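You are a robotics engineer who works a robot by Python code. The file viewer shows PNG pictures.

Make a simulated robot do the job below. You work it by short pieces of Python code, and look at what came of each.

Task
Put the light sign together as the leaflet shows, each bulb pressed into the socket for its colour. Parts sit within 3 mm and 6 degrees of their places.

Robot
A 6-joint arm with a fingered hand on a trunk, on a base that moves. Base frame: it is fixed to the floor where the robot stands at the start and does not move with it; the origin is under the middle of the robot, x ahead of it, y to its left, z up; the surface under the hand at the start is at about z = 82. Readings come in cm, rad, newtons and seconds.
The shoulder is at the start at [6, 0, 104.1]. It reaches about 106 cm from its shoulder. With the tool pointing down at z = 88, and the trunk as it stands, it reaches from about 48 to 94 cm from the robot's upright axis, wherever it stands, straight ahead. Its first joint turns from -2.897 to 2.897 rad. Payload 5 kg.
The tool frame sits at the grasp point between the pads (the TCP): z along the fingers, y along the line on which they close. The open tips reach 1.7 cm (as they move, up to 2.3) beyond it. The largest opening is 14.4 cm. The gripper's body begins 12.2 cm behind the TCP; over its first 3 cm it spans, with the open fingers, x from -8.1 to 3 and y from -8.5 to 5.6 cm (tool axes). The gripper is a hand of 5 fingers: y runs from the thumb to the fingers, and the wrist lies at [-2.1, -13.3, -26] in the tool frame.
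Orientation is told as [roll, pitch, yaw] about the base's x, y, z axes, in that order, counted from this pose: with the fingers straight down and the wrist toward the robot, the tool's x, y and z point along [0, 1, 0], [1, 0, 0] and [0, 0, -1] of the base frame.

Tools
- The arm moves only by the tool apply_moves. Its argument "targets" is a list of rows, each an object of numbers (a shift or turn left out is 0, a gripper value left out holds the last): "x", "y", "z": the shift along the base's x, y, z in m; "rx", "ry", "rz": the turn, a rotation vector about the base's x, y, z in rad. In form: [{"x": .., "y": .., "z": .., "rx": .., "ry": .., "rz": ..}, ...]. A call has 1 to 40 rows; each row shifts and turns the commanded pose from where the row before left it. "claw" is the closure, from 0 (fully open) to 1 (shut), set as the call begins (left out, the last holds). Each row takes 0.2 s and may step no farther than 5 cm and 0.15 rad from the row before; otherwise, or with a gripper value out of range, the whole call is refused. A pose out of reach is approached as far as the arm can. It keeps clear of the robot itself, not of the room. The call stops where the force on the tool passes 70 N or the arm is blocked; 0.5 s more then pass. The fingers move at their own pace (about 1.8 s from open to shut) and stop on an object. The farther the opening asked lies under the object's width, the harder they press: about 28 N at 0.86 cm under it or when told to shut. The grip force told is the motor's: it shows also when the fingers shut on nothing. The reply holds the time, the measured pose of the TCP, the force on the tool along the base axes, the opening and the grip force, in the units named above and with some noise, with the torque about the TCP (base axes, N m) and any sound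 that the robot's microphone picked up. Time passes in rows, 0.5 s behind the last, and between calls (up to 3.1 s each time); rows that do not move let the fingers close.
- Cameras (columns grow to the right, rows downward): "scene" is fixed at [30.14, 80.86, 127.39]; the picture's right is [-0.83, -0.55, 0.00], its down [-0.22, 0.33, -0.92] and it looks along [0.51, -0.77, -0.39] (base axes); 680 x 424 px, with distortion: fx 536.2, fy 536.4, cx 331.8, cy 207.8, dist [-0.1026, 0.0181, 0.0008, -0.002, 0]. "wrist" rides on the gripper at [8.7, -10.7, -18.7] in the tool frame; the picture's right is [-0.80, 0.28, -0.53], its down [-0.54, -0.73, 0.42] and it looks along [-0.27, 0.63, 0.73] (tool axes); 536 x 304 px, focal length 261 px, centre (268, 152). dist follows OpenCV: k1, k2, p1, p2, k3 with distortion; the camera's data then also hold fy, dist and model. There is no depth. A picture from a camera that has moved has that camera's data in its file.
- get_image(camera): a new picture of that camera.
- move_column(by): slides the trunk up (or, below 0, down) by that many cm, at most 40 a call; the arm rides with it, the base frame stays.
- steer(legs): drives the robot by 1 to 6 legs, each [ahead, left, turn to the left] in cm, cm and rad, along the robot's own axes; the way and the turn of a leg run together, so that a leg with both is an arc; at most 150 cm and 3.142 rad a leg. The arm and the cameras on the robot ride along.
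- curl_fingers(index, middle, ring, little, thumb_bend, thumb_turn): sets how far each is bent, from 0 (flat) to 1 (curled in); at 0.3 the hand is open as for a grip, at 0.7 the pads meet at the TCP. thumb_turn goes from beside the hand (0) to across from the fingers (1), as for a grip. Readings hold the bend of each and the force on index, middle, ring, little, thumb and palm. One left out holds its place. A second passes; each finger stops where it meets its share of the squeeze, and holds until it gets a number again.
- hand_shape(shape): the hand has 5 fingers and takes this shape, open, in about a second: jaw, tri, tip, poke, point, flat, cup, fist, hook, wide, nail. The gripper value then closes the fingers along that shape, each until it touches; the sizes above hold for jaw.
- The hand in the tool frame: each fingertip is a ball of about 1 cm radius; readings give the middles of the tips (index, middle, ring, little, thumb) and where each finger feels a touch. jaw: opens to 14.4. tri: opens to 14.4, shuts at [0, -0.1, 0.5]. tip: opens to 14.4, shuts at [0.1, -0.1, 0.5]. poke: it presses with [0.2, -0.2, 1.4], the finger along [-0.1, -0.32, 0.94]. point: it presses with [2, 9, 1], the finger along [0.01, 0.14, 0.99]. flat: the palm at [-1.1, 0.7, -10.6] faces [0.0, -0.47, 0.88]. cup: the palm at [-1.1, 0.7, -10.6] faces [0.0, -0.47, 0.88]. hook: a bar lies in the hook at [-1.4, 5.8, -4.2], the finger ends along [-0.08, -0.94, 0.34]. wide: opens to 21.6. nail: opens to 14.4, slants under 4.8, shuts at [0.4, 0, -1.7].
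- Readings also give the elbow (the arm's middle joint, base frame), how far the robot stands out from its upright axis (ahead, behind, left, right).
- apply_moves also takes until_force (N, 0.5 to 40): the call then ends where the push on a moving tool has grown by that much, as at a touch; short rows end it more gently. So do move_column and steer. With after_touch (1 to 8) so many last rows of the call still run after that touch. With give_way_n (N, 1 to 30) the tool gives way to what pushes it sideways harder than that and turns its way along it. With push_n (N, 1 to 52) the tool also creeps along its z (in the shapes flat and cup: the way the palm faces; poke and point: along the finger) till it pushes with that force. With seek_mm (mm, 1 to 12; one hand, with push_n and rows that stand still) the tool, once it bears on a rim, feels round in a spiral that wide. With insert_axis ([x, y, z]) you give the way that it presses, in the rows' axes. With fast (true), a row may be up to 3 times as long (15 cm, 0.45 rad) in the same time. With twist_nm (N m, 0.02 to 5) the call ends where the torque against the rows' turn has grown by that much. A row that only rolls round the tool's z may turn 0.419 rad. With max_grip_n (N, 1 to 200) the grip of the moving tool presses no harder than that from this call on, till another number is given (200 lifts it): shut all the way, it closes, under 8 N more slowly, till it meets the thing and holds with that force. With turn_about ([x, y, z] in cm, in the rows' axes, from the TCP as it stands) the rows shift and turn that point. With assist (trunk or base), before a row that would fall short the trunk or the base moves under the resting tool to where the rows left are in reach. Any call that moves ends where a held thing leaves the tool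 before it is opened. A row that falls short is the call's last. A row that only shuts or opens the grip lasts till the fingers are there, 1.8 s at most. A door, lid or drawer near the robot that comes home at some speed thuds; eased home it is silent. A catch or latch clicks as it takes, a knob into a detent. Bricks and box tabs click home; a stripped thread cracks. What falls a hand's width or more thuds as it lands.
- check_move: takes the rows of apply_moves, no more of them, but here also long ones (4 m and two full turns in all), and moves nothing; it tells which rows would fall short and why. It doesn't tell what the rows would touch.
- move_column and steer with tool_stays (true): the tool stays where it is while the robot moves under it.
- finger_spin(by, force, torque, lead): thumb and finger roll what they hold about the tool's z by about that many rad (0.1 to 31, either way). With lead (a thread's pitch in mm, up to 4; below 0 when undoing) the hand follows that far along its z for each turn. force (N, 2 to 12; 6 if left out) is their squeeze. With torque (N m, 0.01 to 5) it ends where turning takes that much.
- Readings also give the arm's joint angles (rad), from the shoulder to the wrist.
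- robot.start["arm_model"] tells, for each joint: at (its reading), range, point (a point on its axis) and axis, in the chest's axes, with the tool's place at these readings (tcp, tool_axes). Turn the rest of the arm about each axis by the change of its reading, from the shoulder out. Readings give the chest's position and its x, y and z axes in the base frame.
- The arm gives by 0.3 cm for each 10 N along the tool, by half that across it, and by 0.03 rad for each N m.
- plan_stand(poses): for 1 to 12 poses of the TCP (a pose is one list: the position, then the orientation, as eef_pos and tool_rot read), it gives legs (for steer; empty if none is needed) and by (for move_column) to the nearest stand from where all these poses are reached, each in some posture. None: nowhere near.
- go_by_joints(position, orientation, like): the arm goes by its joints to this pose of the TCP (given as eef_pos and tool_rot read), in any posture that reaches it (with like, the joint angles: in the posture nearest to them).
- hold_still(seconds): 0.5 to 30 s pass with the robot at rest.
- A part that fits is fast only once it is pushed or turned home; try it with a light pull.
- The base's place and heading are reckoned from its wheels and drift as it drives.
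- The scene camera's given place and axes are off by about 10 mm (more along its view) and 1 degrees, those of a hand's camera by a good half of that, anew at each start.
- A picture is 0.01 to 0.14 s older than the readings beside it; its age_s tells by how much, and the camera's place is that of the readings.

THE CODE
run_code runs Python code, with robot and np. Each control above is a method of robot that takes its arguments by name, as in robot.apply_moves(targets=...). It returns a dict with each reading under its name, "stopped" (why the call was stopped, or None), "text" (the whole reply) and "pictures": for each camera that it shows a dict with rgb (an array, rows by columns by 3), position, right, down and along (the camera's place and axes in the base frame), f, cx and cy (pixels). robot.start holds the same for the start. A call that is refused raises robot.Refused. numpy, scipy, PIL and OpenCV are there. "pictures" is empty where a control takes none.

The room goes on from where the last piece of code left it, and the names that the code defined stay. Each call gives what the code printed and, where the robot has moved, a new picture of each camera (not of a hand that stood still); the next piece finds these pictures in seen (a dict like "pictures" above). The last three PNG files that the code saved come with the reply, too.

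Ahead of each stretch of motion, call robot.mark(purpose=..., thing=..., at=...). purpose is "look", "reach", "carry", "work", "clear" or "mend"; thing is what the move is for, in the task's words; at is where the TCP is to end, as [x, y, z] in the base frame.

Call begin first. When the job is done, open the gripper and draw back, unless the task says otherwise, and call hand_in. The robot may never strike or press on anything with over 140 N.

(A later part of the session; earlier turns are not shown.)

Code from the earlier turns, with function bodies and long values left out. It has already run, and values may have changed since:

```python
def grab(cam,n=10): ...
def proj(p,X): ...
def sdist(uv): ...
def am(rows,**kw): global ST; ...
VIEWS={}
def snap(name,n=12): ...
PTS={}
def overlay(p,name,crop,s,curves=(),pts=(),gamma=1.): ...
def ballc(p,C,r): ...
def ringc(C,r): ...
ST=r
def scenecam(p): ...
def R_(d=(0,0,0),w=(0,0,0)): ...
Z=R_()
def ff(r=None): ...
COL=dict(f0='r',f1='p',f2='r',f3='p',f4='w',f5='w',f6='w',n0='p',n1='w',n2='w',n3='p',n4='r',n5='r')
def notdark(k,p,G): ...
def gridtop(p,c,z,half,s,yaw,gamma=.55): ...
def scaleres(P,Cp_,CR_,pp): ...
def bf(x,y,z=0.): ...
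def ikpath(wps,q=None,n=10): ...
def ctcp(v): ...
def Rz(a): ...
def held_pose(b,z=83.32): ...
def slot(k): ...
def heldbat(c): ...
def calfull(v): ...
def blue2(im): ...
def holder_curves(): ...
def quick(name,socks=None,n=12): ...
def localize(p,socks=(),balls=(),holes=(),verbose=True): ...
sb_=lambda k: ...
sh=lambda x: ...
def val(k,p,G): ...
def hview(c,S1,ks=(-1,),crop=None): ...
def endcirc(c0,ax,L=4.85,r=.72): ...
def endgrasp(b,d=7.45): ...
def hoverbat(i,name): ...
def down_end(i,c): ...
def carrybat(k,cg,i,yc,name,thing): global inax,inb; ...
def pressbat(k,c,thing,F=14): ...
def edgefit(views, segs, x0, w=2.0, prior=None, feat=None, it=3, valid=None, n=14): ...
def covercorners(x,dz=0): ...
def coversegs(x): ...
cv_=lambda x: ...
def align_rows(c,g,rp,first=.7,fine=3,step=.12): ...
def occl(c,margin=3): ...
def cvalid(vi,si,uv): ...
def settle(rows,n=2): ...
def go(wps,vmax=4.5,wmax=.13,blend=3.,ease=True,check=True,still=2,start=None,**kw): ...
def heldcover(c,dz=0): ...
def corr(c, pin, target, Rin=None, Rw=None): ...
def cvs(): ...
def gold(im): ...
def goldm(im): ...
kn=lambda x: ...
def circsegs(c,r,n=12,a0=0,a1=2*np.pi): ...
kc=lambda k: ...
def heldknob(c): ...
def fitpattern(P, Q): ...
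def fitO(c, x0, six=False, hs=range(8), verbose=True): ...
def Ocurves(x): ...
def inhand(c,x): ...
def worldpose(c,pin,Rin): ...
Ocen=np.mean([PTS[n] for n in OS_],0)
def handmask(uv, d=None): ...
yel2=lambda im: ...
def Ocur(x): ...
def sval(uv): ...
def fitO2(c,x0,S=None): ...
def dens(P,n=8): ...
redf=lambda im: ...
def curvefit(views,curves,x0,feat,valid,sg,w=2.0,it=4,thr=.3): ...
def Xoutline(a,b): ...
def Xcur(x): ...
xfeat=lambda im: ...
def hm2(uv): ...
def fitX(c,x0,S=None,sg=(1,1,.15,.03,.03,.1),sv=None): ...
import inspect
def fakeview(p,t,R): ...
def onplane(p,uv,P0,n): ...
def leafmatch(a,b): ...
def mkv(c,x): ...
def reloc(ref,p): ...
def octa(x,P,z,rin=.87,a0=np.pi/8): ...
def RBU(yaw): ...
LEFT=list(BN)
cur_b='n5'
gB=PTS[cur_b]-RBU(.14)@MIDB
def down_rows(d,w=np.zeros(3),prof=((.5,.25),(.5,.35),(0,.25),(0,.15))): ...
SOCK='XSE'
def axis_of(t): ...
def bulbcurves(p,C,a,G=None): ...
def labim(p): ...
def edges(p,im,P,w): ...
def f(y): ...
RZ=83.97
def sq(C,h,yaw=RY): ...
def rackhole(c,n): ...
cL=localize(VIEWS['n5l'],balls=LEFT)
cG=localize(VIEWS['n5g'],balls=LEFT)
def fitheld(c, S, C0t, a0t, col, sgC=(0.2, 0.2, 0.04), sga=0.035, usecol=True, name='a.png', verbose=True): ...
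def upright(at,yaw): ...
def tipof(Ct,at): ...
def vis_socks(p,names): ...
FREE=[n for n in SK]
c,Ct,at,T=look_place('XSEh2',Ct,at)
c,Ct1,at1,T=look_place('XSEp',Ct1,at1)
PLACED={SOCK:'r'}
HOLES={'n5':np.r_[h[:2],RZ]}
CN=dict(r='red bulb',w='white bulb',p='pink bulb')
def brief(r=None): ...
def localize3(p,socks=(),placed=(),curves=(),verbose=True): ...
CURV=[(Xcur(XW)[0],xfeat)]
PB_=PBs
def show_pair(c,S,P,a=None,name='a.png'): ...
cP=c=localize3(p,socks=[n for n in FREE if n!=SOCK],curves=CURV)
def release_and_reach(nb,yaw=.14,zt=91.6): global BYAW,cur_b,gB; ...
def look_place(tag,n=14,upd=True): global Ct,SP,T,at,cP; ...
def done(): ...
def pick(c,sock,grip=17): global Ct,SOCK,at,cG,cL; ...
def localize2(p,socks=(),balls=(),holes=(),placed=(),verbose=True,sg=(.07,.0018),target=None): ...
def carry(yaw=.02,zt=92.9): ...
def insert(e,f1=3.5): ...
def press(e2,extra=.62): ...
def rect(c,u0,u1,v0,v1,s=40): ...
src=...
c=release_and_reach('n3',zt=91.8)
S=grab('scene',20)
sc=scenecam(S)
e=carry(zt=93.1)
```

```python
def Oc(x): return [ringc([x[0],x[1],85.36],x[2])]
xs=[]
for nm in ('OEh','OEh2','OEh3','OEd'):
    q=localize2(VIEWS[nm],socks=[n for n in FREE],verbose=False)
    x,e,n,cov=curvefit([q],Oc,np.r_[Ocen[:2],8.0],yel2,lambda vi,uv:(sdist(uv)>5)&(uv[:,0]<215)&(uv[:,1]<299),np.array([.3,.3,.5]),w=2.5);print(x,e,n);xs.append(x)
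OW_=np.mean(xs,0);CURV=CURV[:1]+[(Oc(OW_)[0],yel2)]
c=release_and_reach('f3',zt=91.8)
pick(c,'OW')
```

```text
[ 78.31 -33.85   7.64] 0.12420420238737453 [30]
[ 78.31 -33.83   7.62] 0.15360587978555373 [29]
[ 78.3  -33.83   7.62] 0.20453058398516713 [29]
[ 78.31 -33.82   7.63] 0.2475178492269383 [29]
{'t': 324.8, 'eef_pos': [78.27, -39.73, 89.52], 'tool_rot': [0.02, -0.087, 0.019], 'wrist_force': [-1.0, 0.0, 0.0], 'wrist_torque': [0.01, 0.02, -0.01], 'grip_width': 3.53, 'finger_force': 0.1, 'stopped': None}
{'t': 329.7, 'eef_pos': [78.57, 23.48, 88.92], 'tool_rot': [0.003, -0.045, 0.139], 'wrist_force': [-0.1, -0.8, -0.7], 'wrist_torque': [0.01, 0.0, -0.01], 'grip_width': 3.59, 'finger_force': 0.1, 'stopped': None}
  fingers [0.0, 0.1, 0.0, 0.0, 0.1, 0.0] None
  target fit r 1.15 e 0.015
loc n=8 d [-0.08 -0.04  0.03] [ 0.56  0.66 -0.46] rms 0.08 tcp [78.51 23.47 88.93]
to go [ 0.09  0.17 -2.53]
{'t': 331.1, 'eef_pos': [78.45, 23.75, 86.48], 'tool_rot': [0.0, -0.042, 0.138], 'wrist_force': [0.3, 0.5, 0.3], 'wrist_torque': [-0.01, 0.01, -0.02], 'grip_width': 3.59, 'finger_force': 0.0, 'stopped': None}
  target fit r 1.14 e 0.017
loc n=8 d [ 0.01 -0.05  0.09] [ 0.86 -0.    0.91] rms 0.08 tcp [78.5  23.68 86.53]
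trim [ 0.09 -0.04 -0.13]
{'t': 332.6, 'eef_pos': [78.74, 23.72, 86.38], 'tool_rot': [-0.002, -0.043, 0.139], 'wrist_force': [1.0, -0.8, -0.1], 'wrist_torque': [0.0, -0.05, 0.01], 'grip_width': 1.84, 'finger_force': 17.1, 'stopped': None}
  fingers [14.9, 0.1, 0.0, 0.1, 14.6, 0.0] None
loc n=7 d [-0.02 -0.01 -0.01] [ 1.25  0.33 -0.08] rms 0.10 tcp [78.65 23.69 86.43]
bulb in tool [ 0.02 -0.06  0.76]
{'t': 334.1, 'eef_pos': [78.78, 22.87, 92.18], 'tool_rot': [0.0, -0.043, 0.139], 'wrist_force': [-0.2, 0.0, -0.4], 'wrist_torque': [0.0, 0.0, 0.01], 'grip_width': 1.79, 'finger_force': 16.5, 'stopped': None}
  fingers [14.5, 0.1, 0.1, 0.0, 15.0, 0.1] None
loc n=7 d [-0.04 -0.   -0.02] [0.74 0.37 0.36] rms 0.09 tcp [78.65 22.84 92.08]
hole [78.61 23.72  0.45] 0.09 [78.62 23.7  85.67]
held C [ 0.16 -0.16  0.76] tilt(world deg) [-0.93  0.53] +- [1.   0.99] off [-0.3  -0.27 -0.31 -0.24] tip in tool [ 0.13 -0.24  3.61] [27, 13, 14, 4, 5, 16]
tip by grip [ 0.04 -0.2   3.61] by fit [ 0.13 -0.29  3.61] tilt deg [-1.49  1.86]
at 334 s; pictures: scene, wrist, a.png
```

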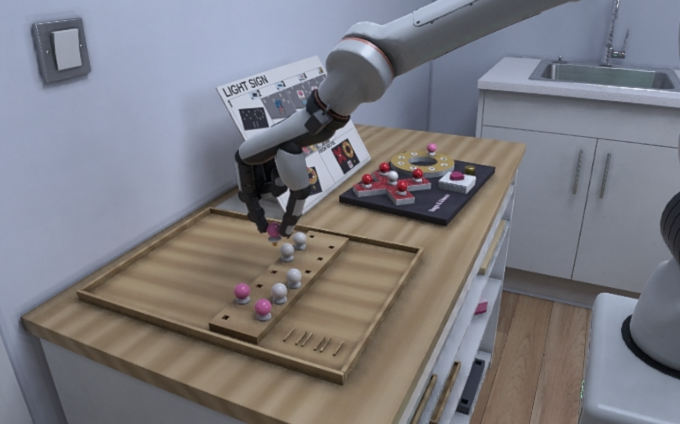

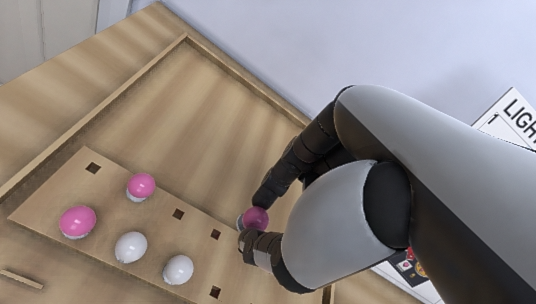

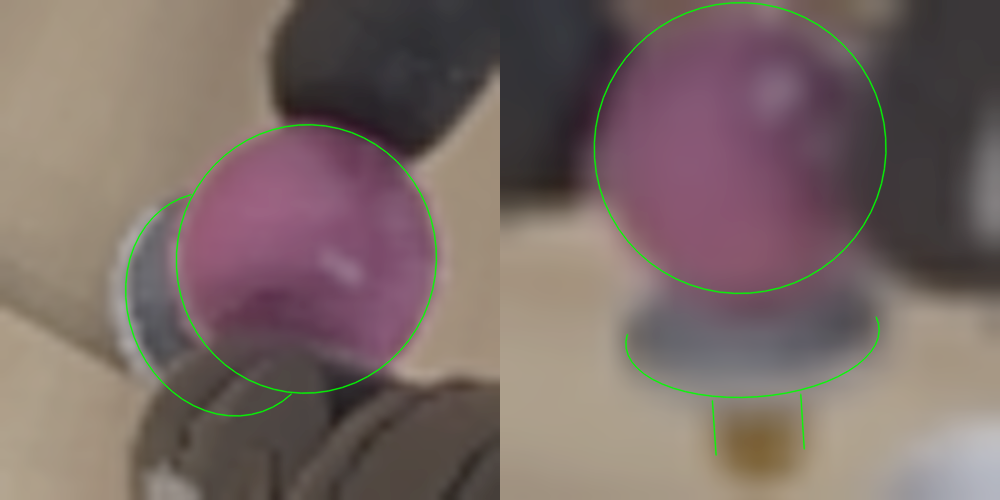

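```python
e=carry(zt=93.1)
```

```text
{'t': 338.0, 'eef_pos': [78.13, -28.46, 89.46], 'tool_rot': [0.037, -0.023, 0.019], 'wrist_force': [-0.4, -0.6, -0.3], 'wrist_torque': [0.0, -0.01, -0.01], 'grip_width': 1.77, 'finger_force': 17.2, 'stopped': None}
  fingers [15.4, 0.0, 0.0, 0.0, 15.7, 0.0] None
loc3 n=1 [108, 14] d [0.01 0.05 0.03] [ 0.43 -0.04 -0.42] rms 0.09 tcp [ 78.12 -28.47  89.57]
held C [ 0.14 -0.18  0.75] tilt(world deg) [-0.24 -0.19] +- [0.44 0.45] off [ 0.19 -0.32 -0.   -0.42] tip in tool [ 0.04 -0.24  3.6 ] [28, 24, 5, 5, 12]
tip [ 77.97 -28.28  85.96] err [ 0.18  0.03 -0.54]
{'t': 339.1, 'eef_pos': [78.18, -28.54, 89.18], 'tool_rot': [0.039, -0.022, 0.019], 'wrist_force': [0.4, -0.2, -0.4], 'wrist_torque': [0.03, -0.02, 0.01], 'grip_width': 1.77, 'finger_force': 17.2, 'stopped': None}
  fingers [15.3, 0.0, 0.0, 0.1, 15.7, 0.0] None
loc3 n=1 [110, 14] d [0.07 0.07 0.05] [ 0.57  0.08 -1.07] rms 0.08 tcp [ 78.27 -28.44  89.24]
held C [ 0.13 -0.18  0.75] tilt(world deg) [-0.05 -0.29] +- [0.44 0.45] off [ 0.37 -0.24  0.   -0.13] tip in tool [ 0.03 -0.24  3.59] [28, 23, 3, 3, 11]
tip [ 78.11 -28.26  85.63] err [ 0.04  0.   -0.21]
at 339 s; pictures: scene, wrist, b.png, a.png
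```

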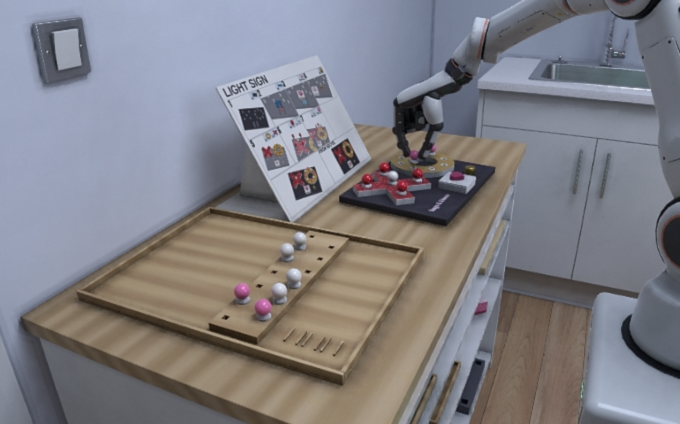

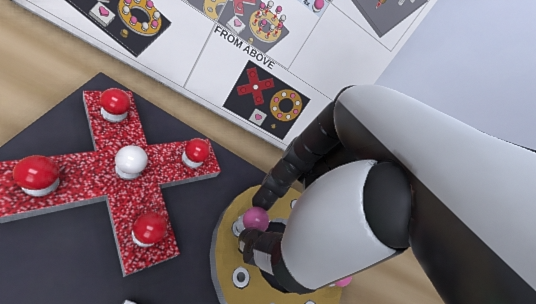

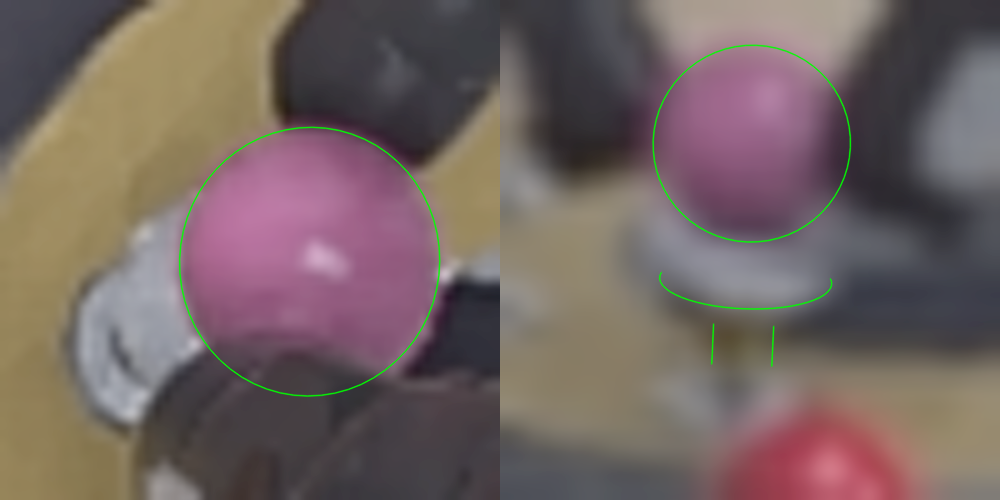

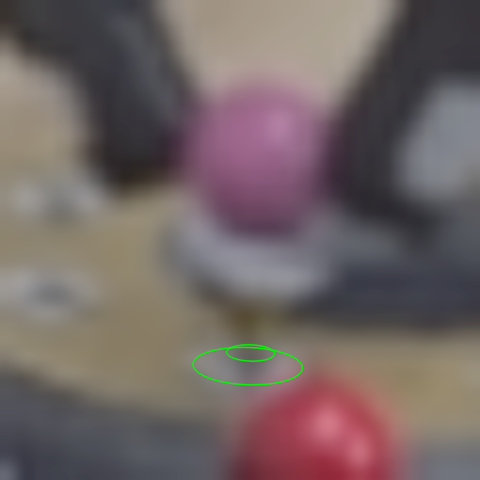

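```python
ok=insert(np.array([.03,0.,e[2]]),f1=4.5)
```

```text
{'t': 340.5, 'eef_pos': [78.33, -28.23, 88.58], 'tool_rot': [0.037, -0.023, 0.019], 'wrist_force': [0.4, -1.8, 2.0], 'wrist_torque': [-0.07, -0.01, -0.01], 'grip_width': 1.72, 'finger_force': 16.6, 'stopped': None}
  fingers [15.6, 0.0, 0.1, 0.0, 15.4, 0.1] None
[]
loc3 n=1 [109, 13] d [0.04 0.01 0.02] [ 0.   -0.23 -0.52] rms 0.26 tcp [ 78.35 -28.31  88.67]
held C [ 0.11 -0.19  0.75] tilt(world deg) [-0.07 -0.07] +- [0.44 0.45] off [ 0.23 -0.2  -0.    0.13] tip in tool [ 0.01 -0.25  3.6 ] [28, 23, 5, 5, 16]
tip [ 78.2  -28.14  85.06] err [-0.05 -0.12  0.35]
{'t': 342.6, 'eef_pos': [78.29, -28.44, 87.71], 'tool_rot': [0.036, -0.027, 0.02], 'wrist_force': [-0.1, -0.8, 11.5], 'wrist_torque': [-0.02, -0.01, 0.0], 'grip_width': 1.72, 'finger_force': 16.8, 'stopped': None}
  fingers [17.8, 0.0, 0.1, 0.0, 18.3, 0.0] snap
loc3 n=1 [103, 13] d [0.06 0.06 0.04] [ 0.37  0.02 -0.94] rms 0.07 tcp [ 78.36 -28.42  87.75]
seat in tool [ 0.14 -0.22  0.63] held [ 0.15 -0.17  0.76]
SNAPPED
at 343 s; pictures: scene, wrist, b.png, a.png
```

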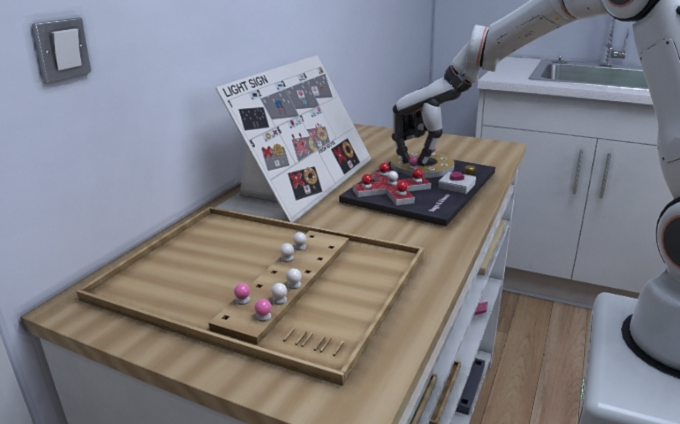

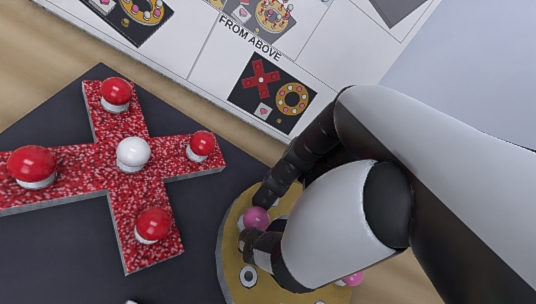

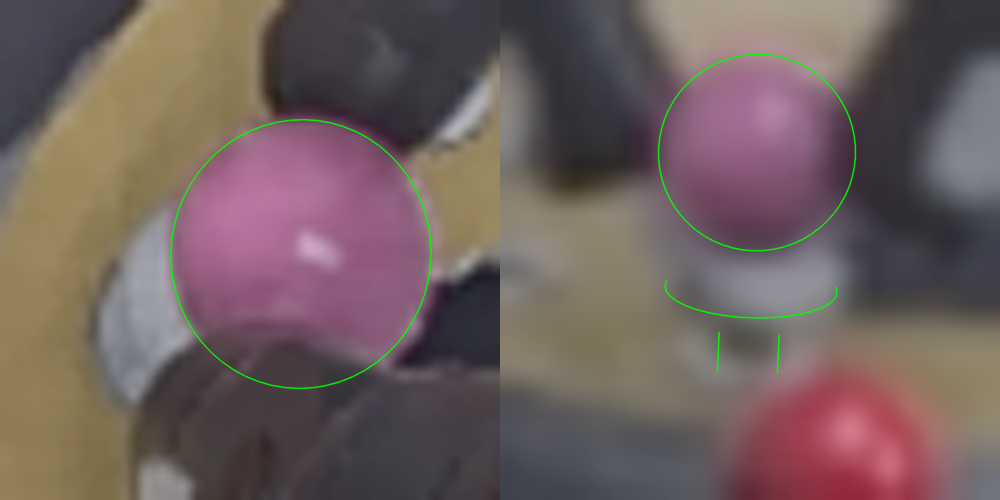

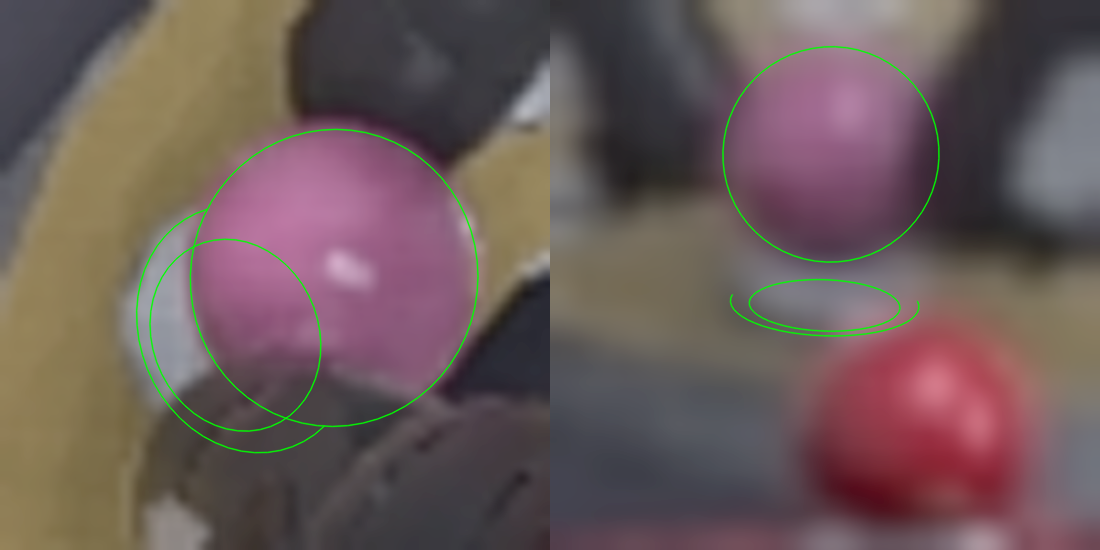

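```python
c=release_and_reach('f5',zt=91.8)
pick(c,'ONE')
```

```text
{'t': 343.8, 'eef_pos': [78.51, -28.55, 89.74], 'tool_rot': [0.042, -0.024, 0.019], 'wrist_force': [-0.7, -0.4, -0.6], 'wrist_torque': [-0.01, 0.02, 0.02], 'grip_width': 3.44, 'finger_force': 0.0, 'stopped': None}
{'t': 347.3, 'eef_pos': [79.56, 14.79, 88.75], 'tool_rot': [-0.006, -0.041, 0.143], 'wrist_force': [0.5, 0.1, 0.4], 'wrist_torque': [-0.01, 0.0, -0.02], 'grip_width': 3.49, 'finger_force': 0.1, 'stopped': None}
  fingers [0.1, 0.0, 0.0, 0.0, 0.0, 0.0] None
loc n=9 d [ 0.03 -0.04  0.04] [-0.17 -0.25 -1.52] rms 0.20 tcp [79.6  14.76 88.81]
to go [ 0.22 -0.04 -2.43]
{'t': 348.7, 'eef_pos': [79.98, 14.76, 86.32], 'tool_rot': [-0.006, -0.039, 0.143], 'wrist_force': [-0.7, -0.3, 0.1], 'wrist_torque': [0.0, 0.01, -0.03], 'grip_width': 3.49, 'finger_force': 0.1, 'stopped': None}
loc n=9 d [-0.03  0.02  0.1 ] [ 0.4  -0.09 -1.85] rms 0.23 tcp [79.86 14.76 86.45]
trim [-0.04 -0.04 -0.07]
{'t': 350.8, 'eef_pos': [79.98, 14.76, 86.27], 'tool_rot': [-0.006, -0.041, 0.143], 'wrist_force': [0.1, -0.1, 1.0], 'wrist_torque': [-0.02, 0.02, 0.01], 'grip_width': 1.98, 'finger_force': 17.0, 'stopped': None}
  fingers [15.1, 0.1, 0.0, 0.1, 15.2, 0.0] None
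loc n=9 d [-0.01  0.01  0.06] [-0.21 -0.09 -0.62] rms 0.23 tcp [79.87 14.76 86.4 ]
bulb in tool [ 0.03 -0.05  0.75]
{'t': 352.2, 'eef_pos': [79.69, 14.01, 92.03], 'tool_rot': [-0.007, -0.04, 0.145], 'wrist_force': [0.3, -0.9, 0.2], 'wrist_torque': [-0.02, 0.01, 0.0], 'grip_width': 1.98, 'finger_force': 16.4, 'stopped': None}
  fingers [14.9, 0.0, 0.0, 0.1, 15.2, 0.0] None
loc n=9 d [-0.01 -0.03  0.05] [ 0.37 -0.01 -1.19] rms 0.19 tcp [79.7  13.91 92.14]
hole [79.81 14.8   0.45] 0.08 [79.84 14.78 85.65]
held C [ 0.07 -0.07  0.74] tilt(world deg) [-0.62  0.91] +- [1.   1.03] off [-0.13 -0.05 -0.34  0.05] tip in tool [ 0.03 -0.16  3.59] [25, 13, 20, 5, 5, 14]
tip by grip [ 0.06 -0.17  3.59] by fit [ 0.03 -0.21  3.59] tilt deg [-0.13  0.64]
at 352 s; pictures: scene, wrist, a.png
```

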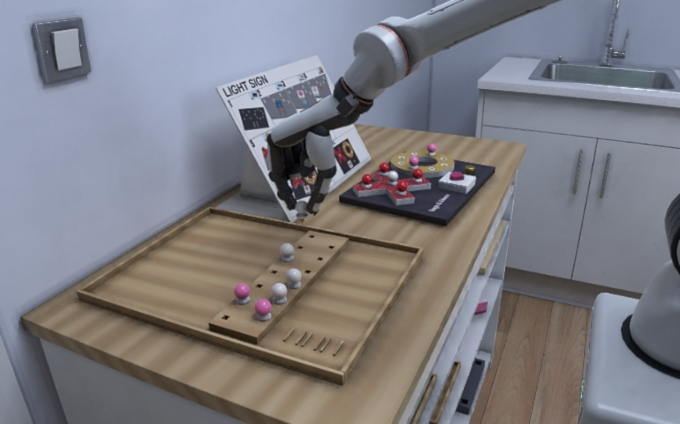

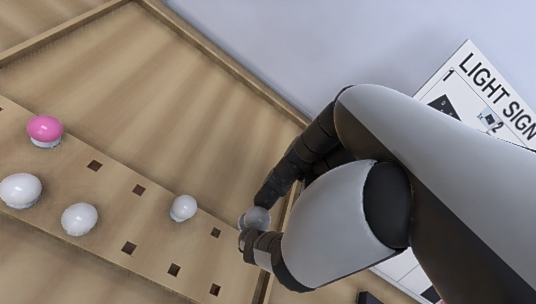

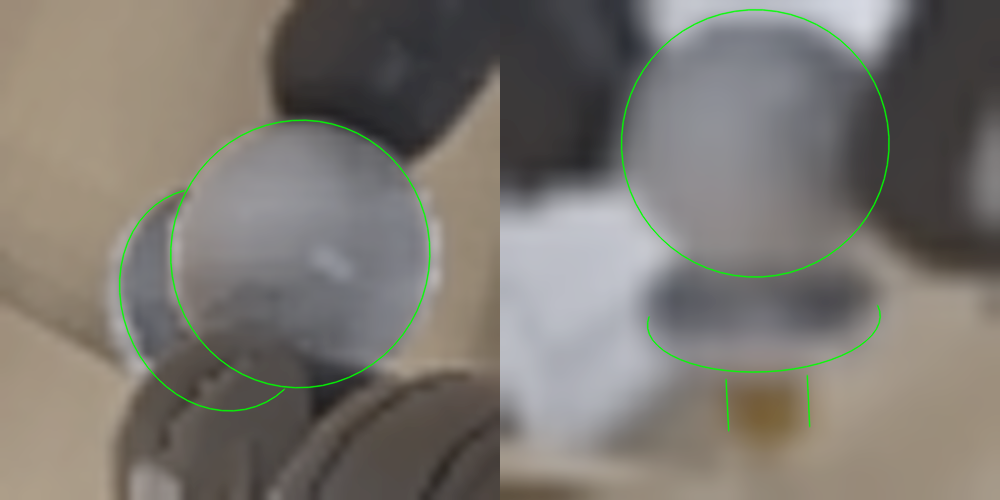

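```python
e=carry(yaw=-.42,zt=93.1)
```

```text
{'t': 356.4, 'eef_pos': [82.28, -37.9, 89.91], 'tool_rot': [0.008, -0.033, -0.424], 'wrist_force': [0.7, -0.2, -0.7], 'wrist_torque': [0.01, 0.03, -0.05], 'grip_width': 1.8, 'finger_force': 17.2, 'stopped': None}
  fingers [14.2, 0.0, 0.1, 0.1, 14.1, 0.1] None
loc3 n=3 [22, 20] d [-0.01  0.1   0.08] [ 0.56 -0.17  0.16] rms 0.05 tcp [ 82.28 -37.8   90.  ]
held C [0.11 0.   0.72] tilt(world deg) [ 0.19 -0.37] +- [0.44 0.46] off [ 0.04 -0.21  0.    0.11] tip in tool [ 0.1  -0.11  3.57] [26, 21, 5, 5, 11]
tip [ 82.29 -37.69  86.41] err [ 0.04 -0.03 -0.99]
{'t': 357.2, 'eef_pos': [82.35, -37.79, 89.03], 'tool_rot': [0.008, -0.033, -0.424], 'wrist_force': [-0.9, -0.5, -0.6], 'wrist_torque': [-0.01, 0.0, -0.01], 'grip_width': 1.8, 'finger_force': 16.8, 'stopped': None}
  fingers [14.3, 0.0, 0.1, 0.2, 14.1, 0.1] None
loc3 n=3 [20, 19] d [0.02 0.06 0.12] [ 0.38 -0.23  0.87] rms 0.07 tcp [ 82.37 -37.78  89.15]
held C [0.11 0.02 0.72] tilt(world deg) [ 0.44 -0.26] +- [0.44 0.46] off [ 0.22 -0.04  0.   -0.09] tip in tool [ 0.08 -0.1   3.56] [25, 19, 5, 5, 15]
tip [ 82.41 -37.67  85.56] err [-0.08 -0.05 -0.15]
{'t': 358.0, 'eef_pos': [82.3, -37.87, 88.78], 'tool_rot': [0.008, -0.033, -0.424], 'wrist_force': [0.3, -0.2, 0.0], 'wrist_torque': [-0.02, -0.05, -0.01], 'grip_width': 1.78, 'finger_force': 17.1, 'stopped': None}
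  fingers [14.1, 0.0, 0.1, 0.1, 14.0, 0.1] None
loc3 n=3 [21, 20] d [-0.01  0.06  0.12] [ 0.62 -0.1   0.39] rms 0.08 tcp [ 82.31 -37.87  88.98]
held C [0.09 0.01 0.72] tilt(world deg) [ 0.36 -0.24] +- [0.44 0.46] off [-0.04  0.16  0.   -0.01] tip in tool [ 0.07 -0.11  3.56] [27, 20, 5, 5, 14]
tip [ 82.34 -37.77  85.4 ] err [-0.02  0.05  0.02]
at 358 s; pictures: scene, wrist, b.png, a.png
```

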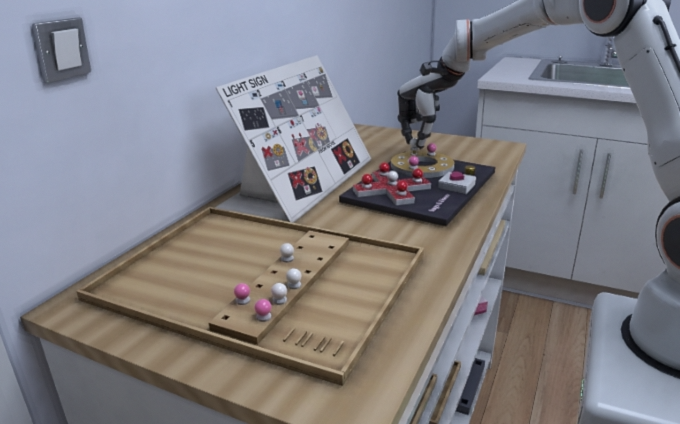

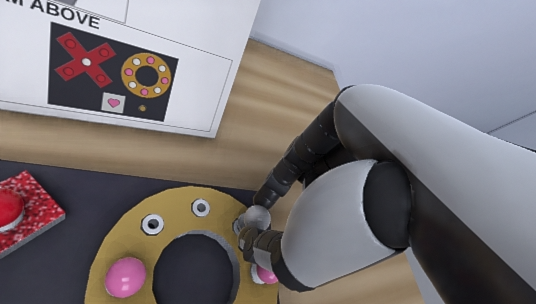

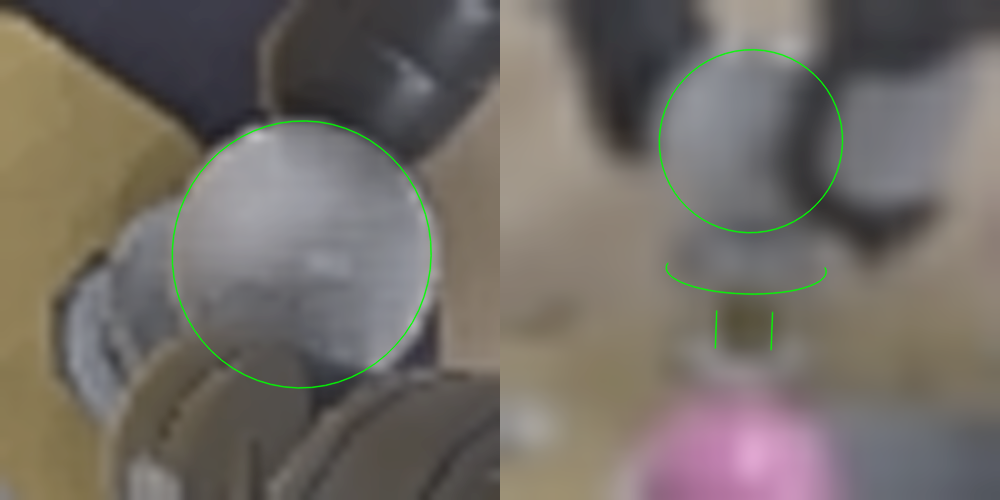

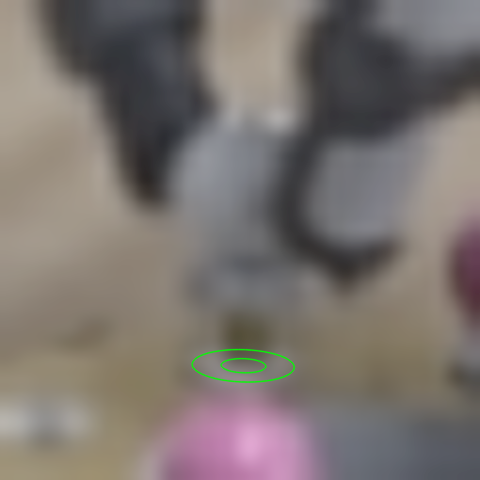

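```python
ok=insert(np.array([-.01,0.,e[2]]),f1=4.5)
```

```text
{'t': 359.1, 'eef_pos': [82.36, -37.8, 88.45], 'tool_rot': [0.008, -0.033, -0.424], 'wrist_force': [-0.6, -1.3, 2.8], 'wrist_torque': [-0.02, -0.01, -0.01], 'grip_width': 1.81, 'finger_force': 17.1, 'stopped': None}
  fingers [14.8, 0.0, 0.0, 0.1, 15.3, 0.0] None
[]
loc3 n=3 [21, 19] d [0.02 0.01 0.09] [ 0.4  -0.03  0.06] rms 0.04 tcp [ 82.35 -37.81  88.64]
held C [0.06 0.04 0.71] tilt(world deg) [ 0.28 -0.33] +- [0.45 0.46] off [ 0.13  0.12  0.   -0.08] tip in tool [ 0.04 -0.08  3.55] [25, 21, 5, 3, 14]
tip [ 82.38 -37.72  85.05] err [-0.05  0.    0.36]
{'t': 361.0, 'eef_pos': [82.39, -37.87, 87.75], 'tool_rot': [0.01, -0.038, -0.423], 'wrist_force': [-1.7, 1.9, 11.0], 'wrist_torque': [0.02, 0.02, -0.04], 'grip_width': 1.82, 'finger_force': 17.0, 'stopped': None}
  fingers [16.5, 0.0, 0.0, 0.0, 18.7, 0.0] snap
loc3 n=3 [21, 19] d [0.02 0.01 0.07] [ 0.54 -0.04 -0.04] rms 0.04 tcp [ 82.31 -37.83  87.83]
seat in tool [ 0.1  -0.06  0.71] held [ 0.08 -0.04  0.74]
SNAPPED
at 361 s; pictures: scene, wrist, b.png, a.png
```

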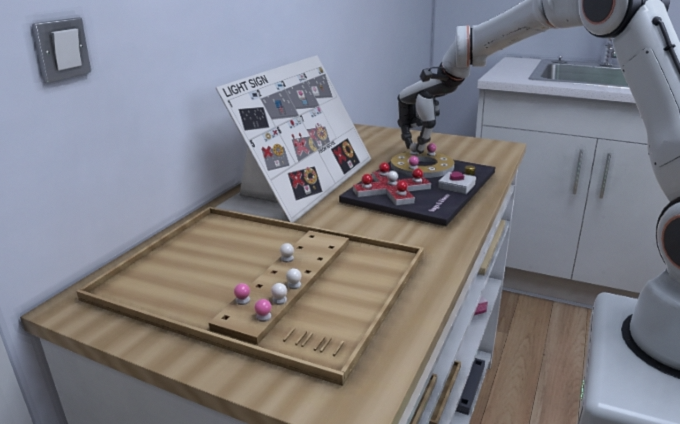

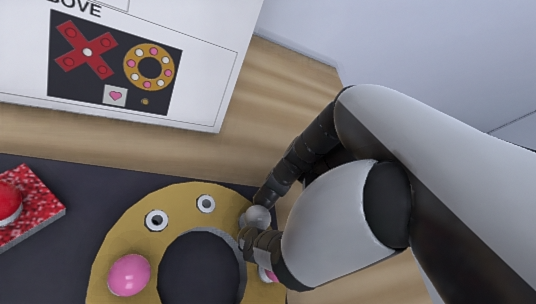

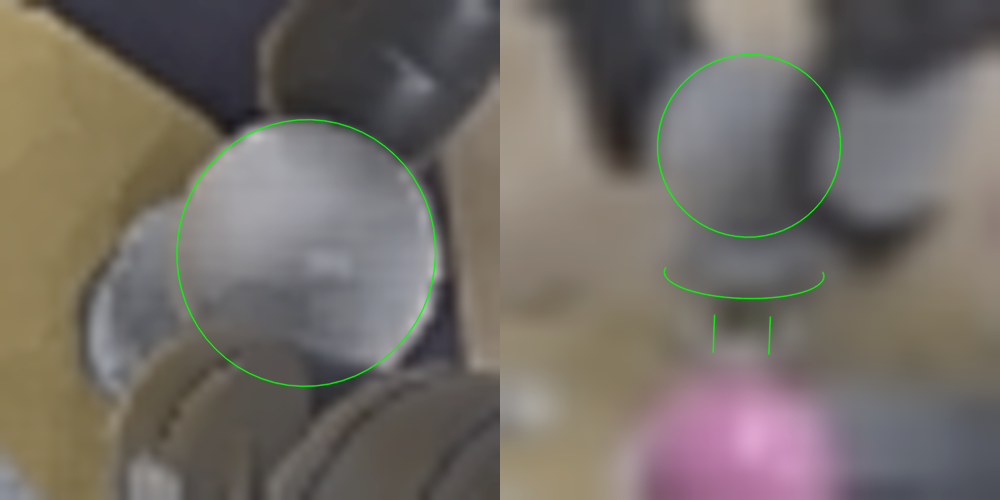

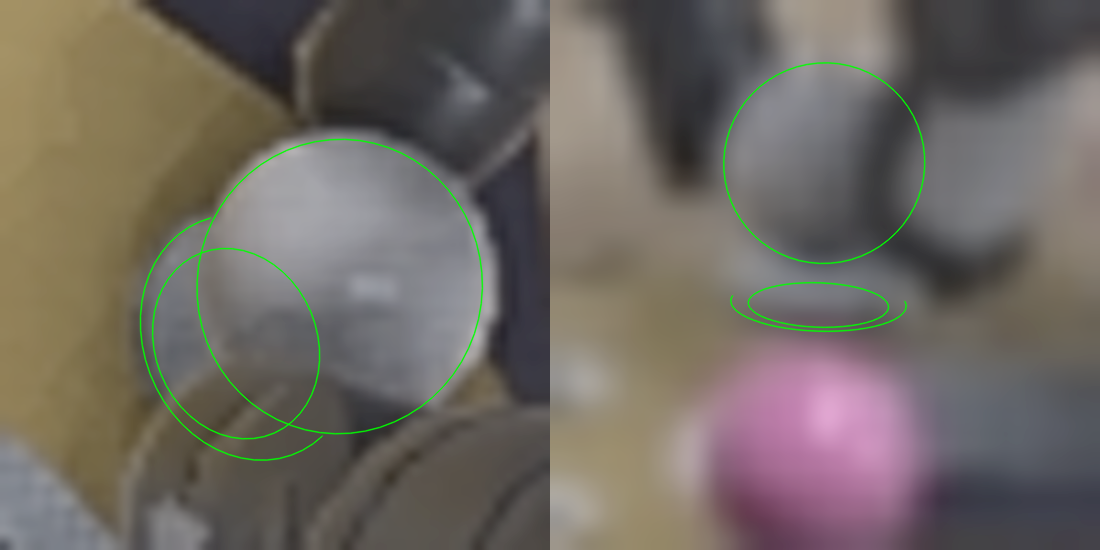

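```python
c=release_and_reach('f4',zt=91.8)
pick(c,'OSE')
```

```text
{'t': 362.3, 'eef_pos': [82.44, -37.87, 89.6], 'tool_rot': [0.007, -0.039, -0.423], 'wrist_force': [0.8, -0.5, 0.0], 'wrist_torque': [-0.01, 0.01, -0.02], 'grip_width': 3.75, 'finger_force': 0.2, 'stopped': None}
{'t': 366.6, 'eef_pos': [79.31, 19.07, 88.99], 'tool_rot': [-0.001, -0.036, 0.136], 'wrist_force': [0.1, 0.5, 0.1], 'wrist_torque': [-0.01, -0.01, -0.01], 'grip_width': 3.86, 'finger_force': 0.1, 'stopped': None}
  fingers [0.0, 0.1, 0.0, 0.0, 0.0, 0.0] None
loc n=9 d [-0.09  0.03  0.02] [1.01 0.35 0.  ] rms 0.15 tcp [79.2  19.08 89.02]
to go [ 0.03  0.07 -2.64]
{'t': 368.1, 'eef_pos': [79.12, 19.1, 86.28], 'tool_rot': [-0.003, -0.036, 0.136], 'wrist_force': [-0.7, 0.0, -0.1], 'wrist_torque': [0.02, 0.01, -0.02], 'grip_width': 3.86, 'finger_force': 0.1, 'stopped': None}
loc n=9 d [0.05 0.02 0.06] [1.69 0.1  0.06] rms 0.13 tcp [79.13 19.08 86.29]
trim [0.1  0.08 0.09]
{'t': 369.6, 'eef_pos': [79.22, 19.25, 86.37], 'tool_rot': [-0.001, -0.037, 0.136], 'wrist_force': [0.0, 0.3, 0.5], 'wrist_torque': [0.02, 0.01, 0.02], 'grip_width': 2.12, 'finger_force': 16.9, 'stopped': None}
  fingers [13.7, 0.0, 0.0, 0.1, 13.5, 0.1] None
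loc n=9 d [ 0.04 -0.08  0.03] [ 1.09 -0.17 -0.01] rms 0.15 tcp [79.21 19.13 86.39]
bulb in tool [0.08 0.02 0.74]
{'t': 371.0, 'eef_pos': [79.18, 18.62, 91.86], 'tool_rot': [-0.001, -0.037, 0.136], 'wrist_force': [0.8, 0.1, -0.8], 'wrist_torque': [-0.01, 0.03, 0.01], 'grip_width': 1.9, 'finger_force': 7.2, 'stopped': None}
  fingers [7.9, 0.1, 0.1, 0.0, 8.1, 0.0] None
loc n=9 d [-0.02 -0.03 -0.  ] [0.86 0.03 0.41] rms 0.12 tcp [79.14 18.51 91.9 ]
hole [79.2  19.27  0.45] 0.13 [79.25 19.21 85.65]
held C [ 0.19 -0.05  0.75] tilt(world deg) [-0.59  0.81] +- [1.05 1.03] off [-0.06  0.42 -0.32  0.01] tip in tool [ 0.15 -0.13  3.6 ] [27, 11, 23, 5, 5, 12]
tip by grip [ 0.1  -0.09  3.59] by fit [ 0.15 -0.18  3.6 ] tilt deg [-1.    1.52]
at 371 s; pictures: scene, wrist, a.png
```

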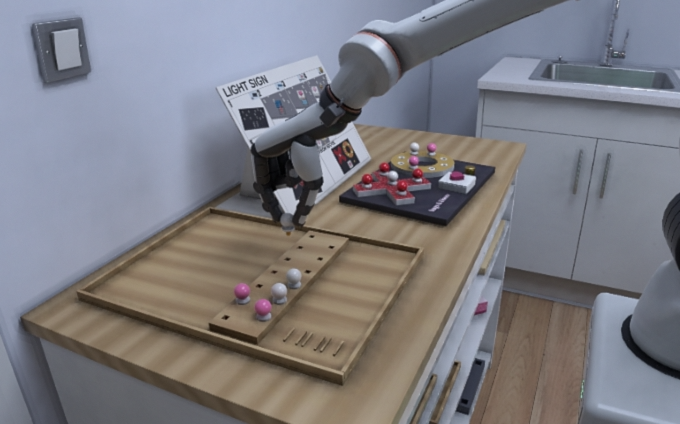

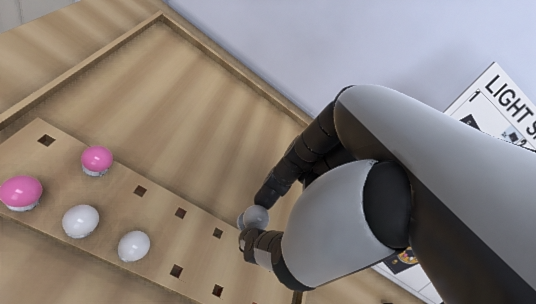

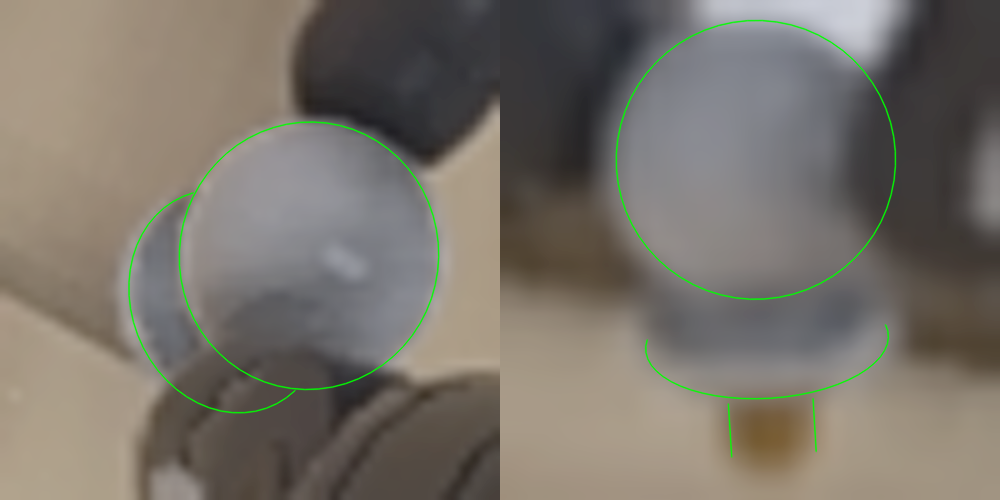

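```python
C0=cG['Rt'].T@(PTS[cur_b]-cG['tcp'])
Cg,_=fitheld(cG,None,C0,cG['Rt'].T@[0,0,1.],'w',sgC=(.15,.15,.02),sga=.02,name='b.png')
Cl,_=fitheld(cL,None,C0,cG['Rt'].T@[0,0,1.],'w',sgC=(.15,.15,.02),sga=.02,name='a.png')
print(C0,Cg,Cl);ff()
```

```text
held C [0.14 0.1  0.74] tilt(world deg) [0.46 0.22] +- [1.06 0.97] off [0.  0.  0.1 0. ] tip in tool [ 0.13 -0.03  3.58] [25, 12]
held C [ 0.19 -0.05  0.74] tilt(world deg) [-0.1   0.63] +- [1.09 0.97] off [ 0.    0.   -0.31  0.  ] tip in tool [ 0.16 -0.16  3.59] [27, 12]
[0.08 0.02 0.74] [0.14 0.1  0.74] [ 0.19 -0.05  0.74]
{'bend': [0.64, 1.0, 1.0, 1.0, 0.65, 1.0], 'finger forces': [7.9, 0.1, 0.1, 0.0, 8.1, 0.0], 'fingertips': [[0.03, 1.95, 0.62], [-1.21, -0.32, -8.36], [-3.58, -0.57, -9.35], [-5.31, -0.79, -10.06], [0.01, -2.18, 0.41]], 'touch': [[0.2, 1.11, 0.65], None, None, None, [0.03, -1.26, 0.69]]}
EXTRA ['touch: [[0.2, 1.11, 0.65], -, -, -, [0.03, -1.26, 0.69]]']
at 371 s; pictures: b.png, a.png
```

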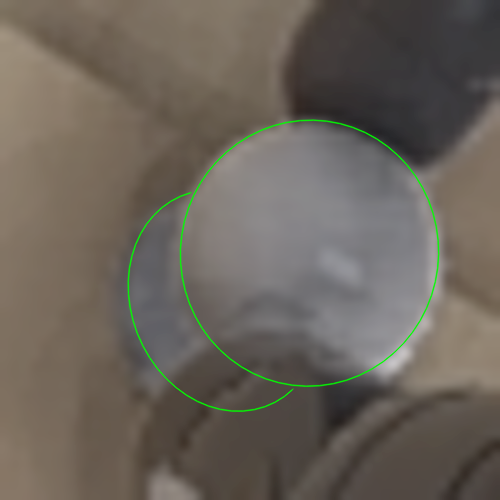

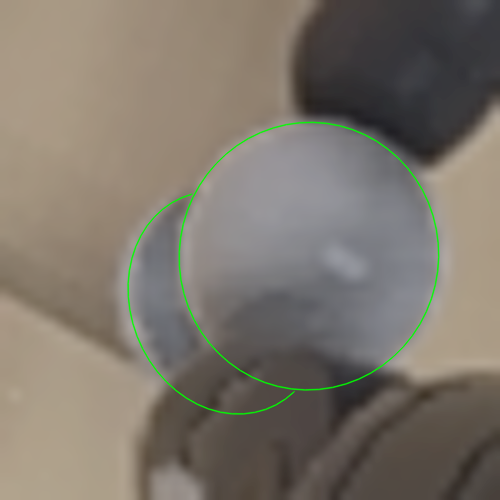

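```python
at=Ct-np.array([.145,-.19,3.6]);at/=np.linalg.norm(at);FPREV=ST['finger_force']
def look_place(tag,n=14,upd=True):
    global Ct,at,cP,T,SP,FPREV
    p=snap(tag,n); cP=c=localize3(p,socks=[n for n in FREE if n!=SOCK],placed=[n for n in PLACED if PLACED[n]!='r'],curves=CURV)
    SP=S=grab('scene',16)
    C1,a1=fitheld(c,S,Ct,at,'r',sgC=(.05,.05,.03),sga=.008,usecol=False,name='b.png')
    ch=abs(ST['finger_force']-FPREV)>3 or np.linalg.norm((C1-Ct)[:2])>.1;k=.85 if ch else .4
    Cu=Ct+(C1-Ct)*[k,k,0]
    if upd or ch: Ct=Cu;FPREV=ST['finger_force']
    T=c['tcp']+c['Rt']@tipof(Cu,at);print('tip',T,'err',PTS[SOCK]-T)
    sc=scenecam(S);u=np.round(proj(sc,PTS[SOCK])).astype(int)
    overlay(sc,'a.png',(u[0]-15,u[1]-22,u[0]+15,u[1]+8),16,curves=[ringc(PTS[SOCK],.8),ringc(T,.35)],gamma=.7)
    return PTS[SOCK]-T
def pick(c,sock,grip=17):
    global SOCK,cG,cL,Ct,at,FPREV
    others=[n for n in LEFT if n!=cur_b]
    d=gB-c['tcp'];assert np.linalg.norm(d[:2])<.7
    d=np.r_[d[:2]*.8,-2.5+(d[2]+2.5)*.45]
    r=am(down_rows(d)+[Z],until_force=4);assert not r['stopped']
    p=snap(cur_b+'d');c=localize2(p,balls=LEFT,holes=list(HOLES),target=cur_b);d=gB-c['tcp'];print('trim',d)
    assert np.linalg.norm(d)<.45
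    r=am([R_(d*.85)]+[Z]*4,claw=1.0,max_grip_n=grip);brief()
    p=snap(cur_b+'g');cG=localize2(p,balls=others,holes=list(HOLES));C0=cG['Rt'].T@(PTS[cur_b]-cG['tcp']);print('bulb in tool',C0)
    if cG['nf']<2: C0=(C0+c['Rt'].T@(PTS[cur_b]-c['tcp']-d*.85))/2;print('  ->',C0)
    assert min(r['finger forces'][0],r['finger forces'][4])>4 and 1.4<r['grip_width']<2.4
    up=cG['Rt'].T@[0,0,1.]
    Cg,_=fitheld(cG,None,C0,up,COL[cur_b],sgC=(.15,.15,.02),sga=.02,name='b.png')
    SOCK=sock
    robot.mark(purpose='carry',thing=CN[COL[cur_b]],at=[float(PTS[SOCK][0]),float(PTS[SOCK][1]),87.9])
    r=am([R_([0,0,.5]),R_([0,0,1.]),R_([0,0,1.4]),R_([0,-.2,1.5]),R_([0,-.6,1.2])]);brief()
    LEFT.remove(cur_b);FPREV=r['finger_force']
    p=snap(cur_b+'l',20);cL=localize2(p,balls=LEFT,holes=list(HOLES))
    HOLES[cur_b]=np.r_[PTS[cur_b][:2],RZ]
    S=grab('scene',20)
    Ct,af=fitheld(cL,S,Cg,up,COL[cur_b],sgC=(.15,.15,.03),sga=.025)
    t1=C0-2.85*up+.18*(Cg-C0)+(Ct-Cg)*.8;t2=tipof(Ct,af)-[0,.05,0];tp=.75*t1+.25*t2
    at=Ct-tp;at/=np.linalg.norm(at);print('tip by grip',t1,'by fit',t2,'tilt deg',(cG['Rt']@at)[:2]*57.3)
e=carry(yaw=.46,zt=93.1)
```

```text
{'t': 375.4, 'eef_pos': [74.26, -38.14, 90.04], 'tool_rot': [0.016, -0.052, 0.463], 'wrist_force': [-0.8, 0.1, 0.2], 'wrist_torque': [0.0, 0.03, -0.02], 'grip_width': 1.83, 'finger_force': 7.6, 'stopped': None}
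  fingers [6.2, 0.0, 0.1, 0.0, 6.1, 0.0] None
loc3 n=6 [118, 26] d [ 0.06 -0.08  0.03] [-0.41 -0.68  0.07] rms 0.12 tcp [ 74.37 -38.14  90.06]
held C [0.22 0.03 0.73] tilt(world deg) [-0.11 -0.06] +- [0.44 0.46] off [-0.14  0.01  0.    0.11] tip in tool [ 0.18 -0.11  3.57] [24, 25, 4, 5, 15]
tip [ 74.3  -37.94  86.47] err [ 0.11  0.04 -1.06]
{'t': 376.3, 'eef_pos': [74.46, -38.14, 89.12], 'tool_rot': [0.018, -0.051, 0.465], 'wrist_force': [0.2, 0.4, -0.2], 'wrist_torque': [-0.03, 0.01, 0.02], 'grip_width': 1.83, 'finger_force': 7.5, 'stopped': None}
  fingers [6.2, 0.0, 0.0, 0.1, 6.1, 0.1] None
loc3 n=5 [121, 26] d [ 0.06 -0.05  0.03] [ 0.12 -0.63 -1.82] rms 0.15 tcp [ 74.49 -38.13  89.17]
held C [0.21 0.04 0.73] tilt(world deg) [-0.06 -0.18] +- [0.45 0.46] off [0.17 0.07 0.   0.22] tip in tool [ 0.17 -0.1   3.58] [24, 22, 3, 5, 12]
tip [ 74.43 -37.9   85.58] err [-0.02  0.01 -0.17]
at 376 s; pictures: scene, wrist, b.png, a.png
```

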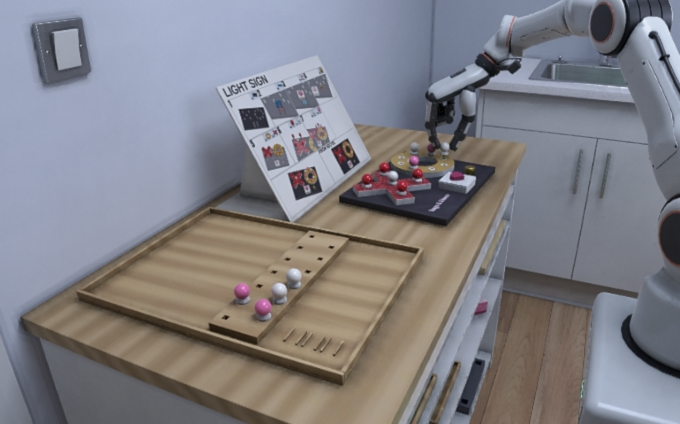

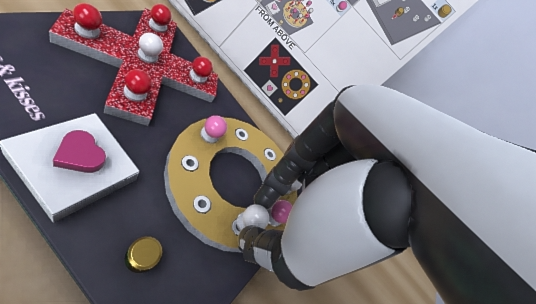

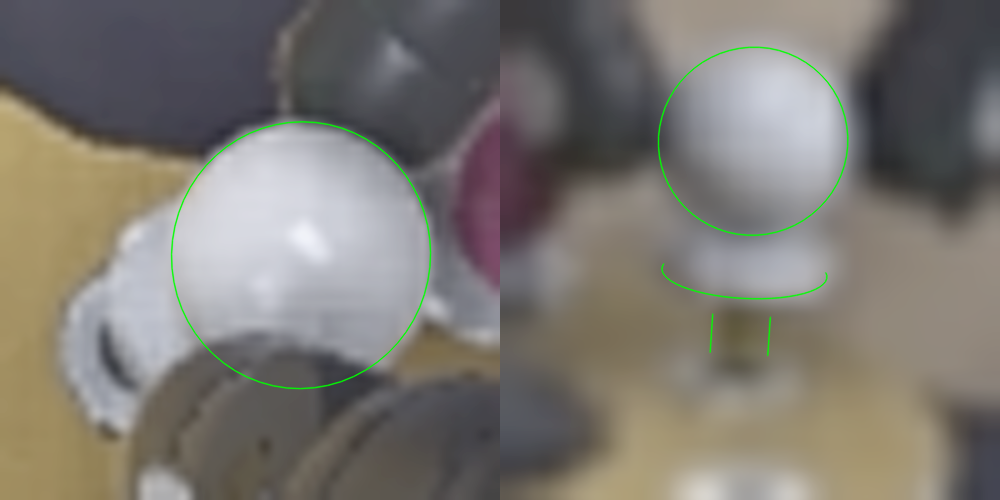

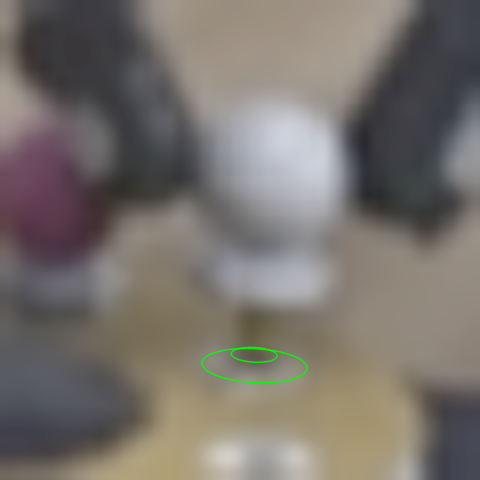

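```python
ok=insert(np.array([-.01,-.03,e[2]]),f1=4.5)
```

```text
{'t': 377.8, 'eef_pos': [74.47, -38.29, 88.94], 'tool_rot': [0.016, -0.05, 0.462], 'wrist_force': [0.3, 0.3, 1.6], 'wrist_torque': [0.03, 0.01, 0.03], 'grip_width': 1.85, 'finger_force': 13.4, 'stopped': "stopped in row 5: the force on the tool changed by as much as was asked; the commanded pose now lies on the row's line, as far along as the tool got"}
  fingers [11.9, 0.1, 0.0, 0.1, 11.6, 0.0] None
[]
loc3 n=6 [120, 26] d [0.05 0.03 0.08] [ 1.1  -0.95  0.11] rms 0.15 tcp [ 74.59 -38.27  88.97]
held C [0.19 0.06 0.72] tilt(world deg) [-0.16 -0.11] +- [0.44 0.46] off [-0.02 -0.15  0.    0.29] tip in tool [ 0.15 -0.07  3.57] [27, 24, 5, 5, 16]
tip [ 74.57 -38.05  85.38] err [-0.16  0.15  0.03]
NOT ENTERED
at 378 s; pictures: scene, wrist, b.png, a.png
```

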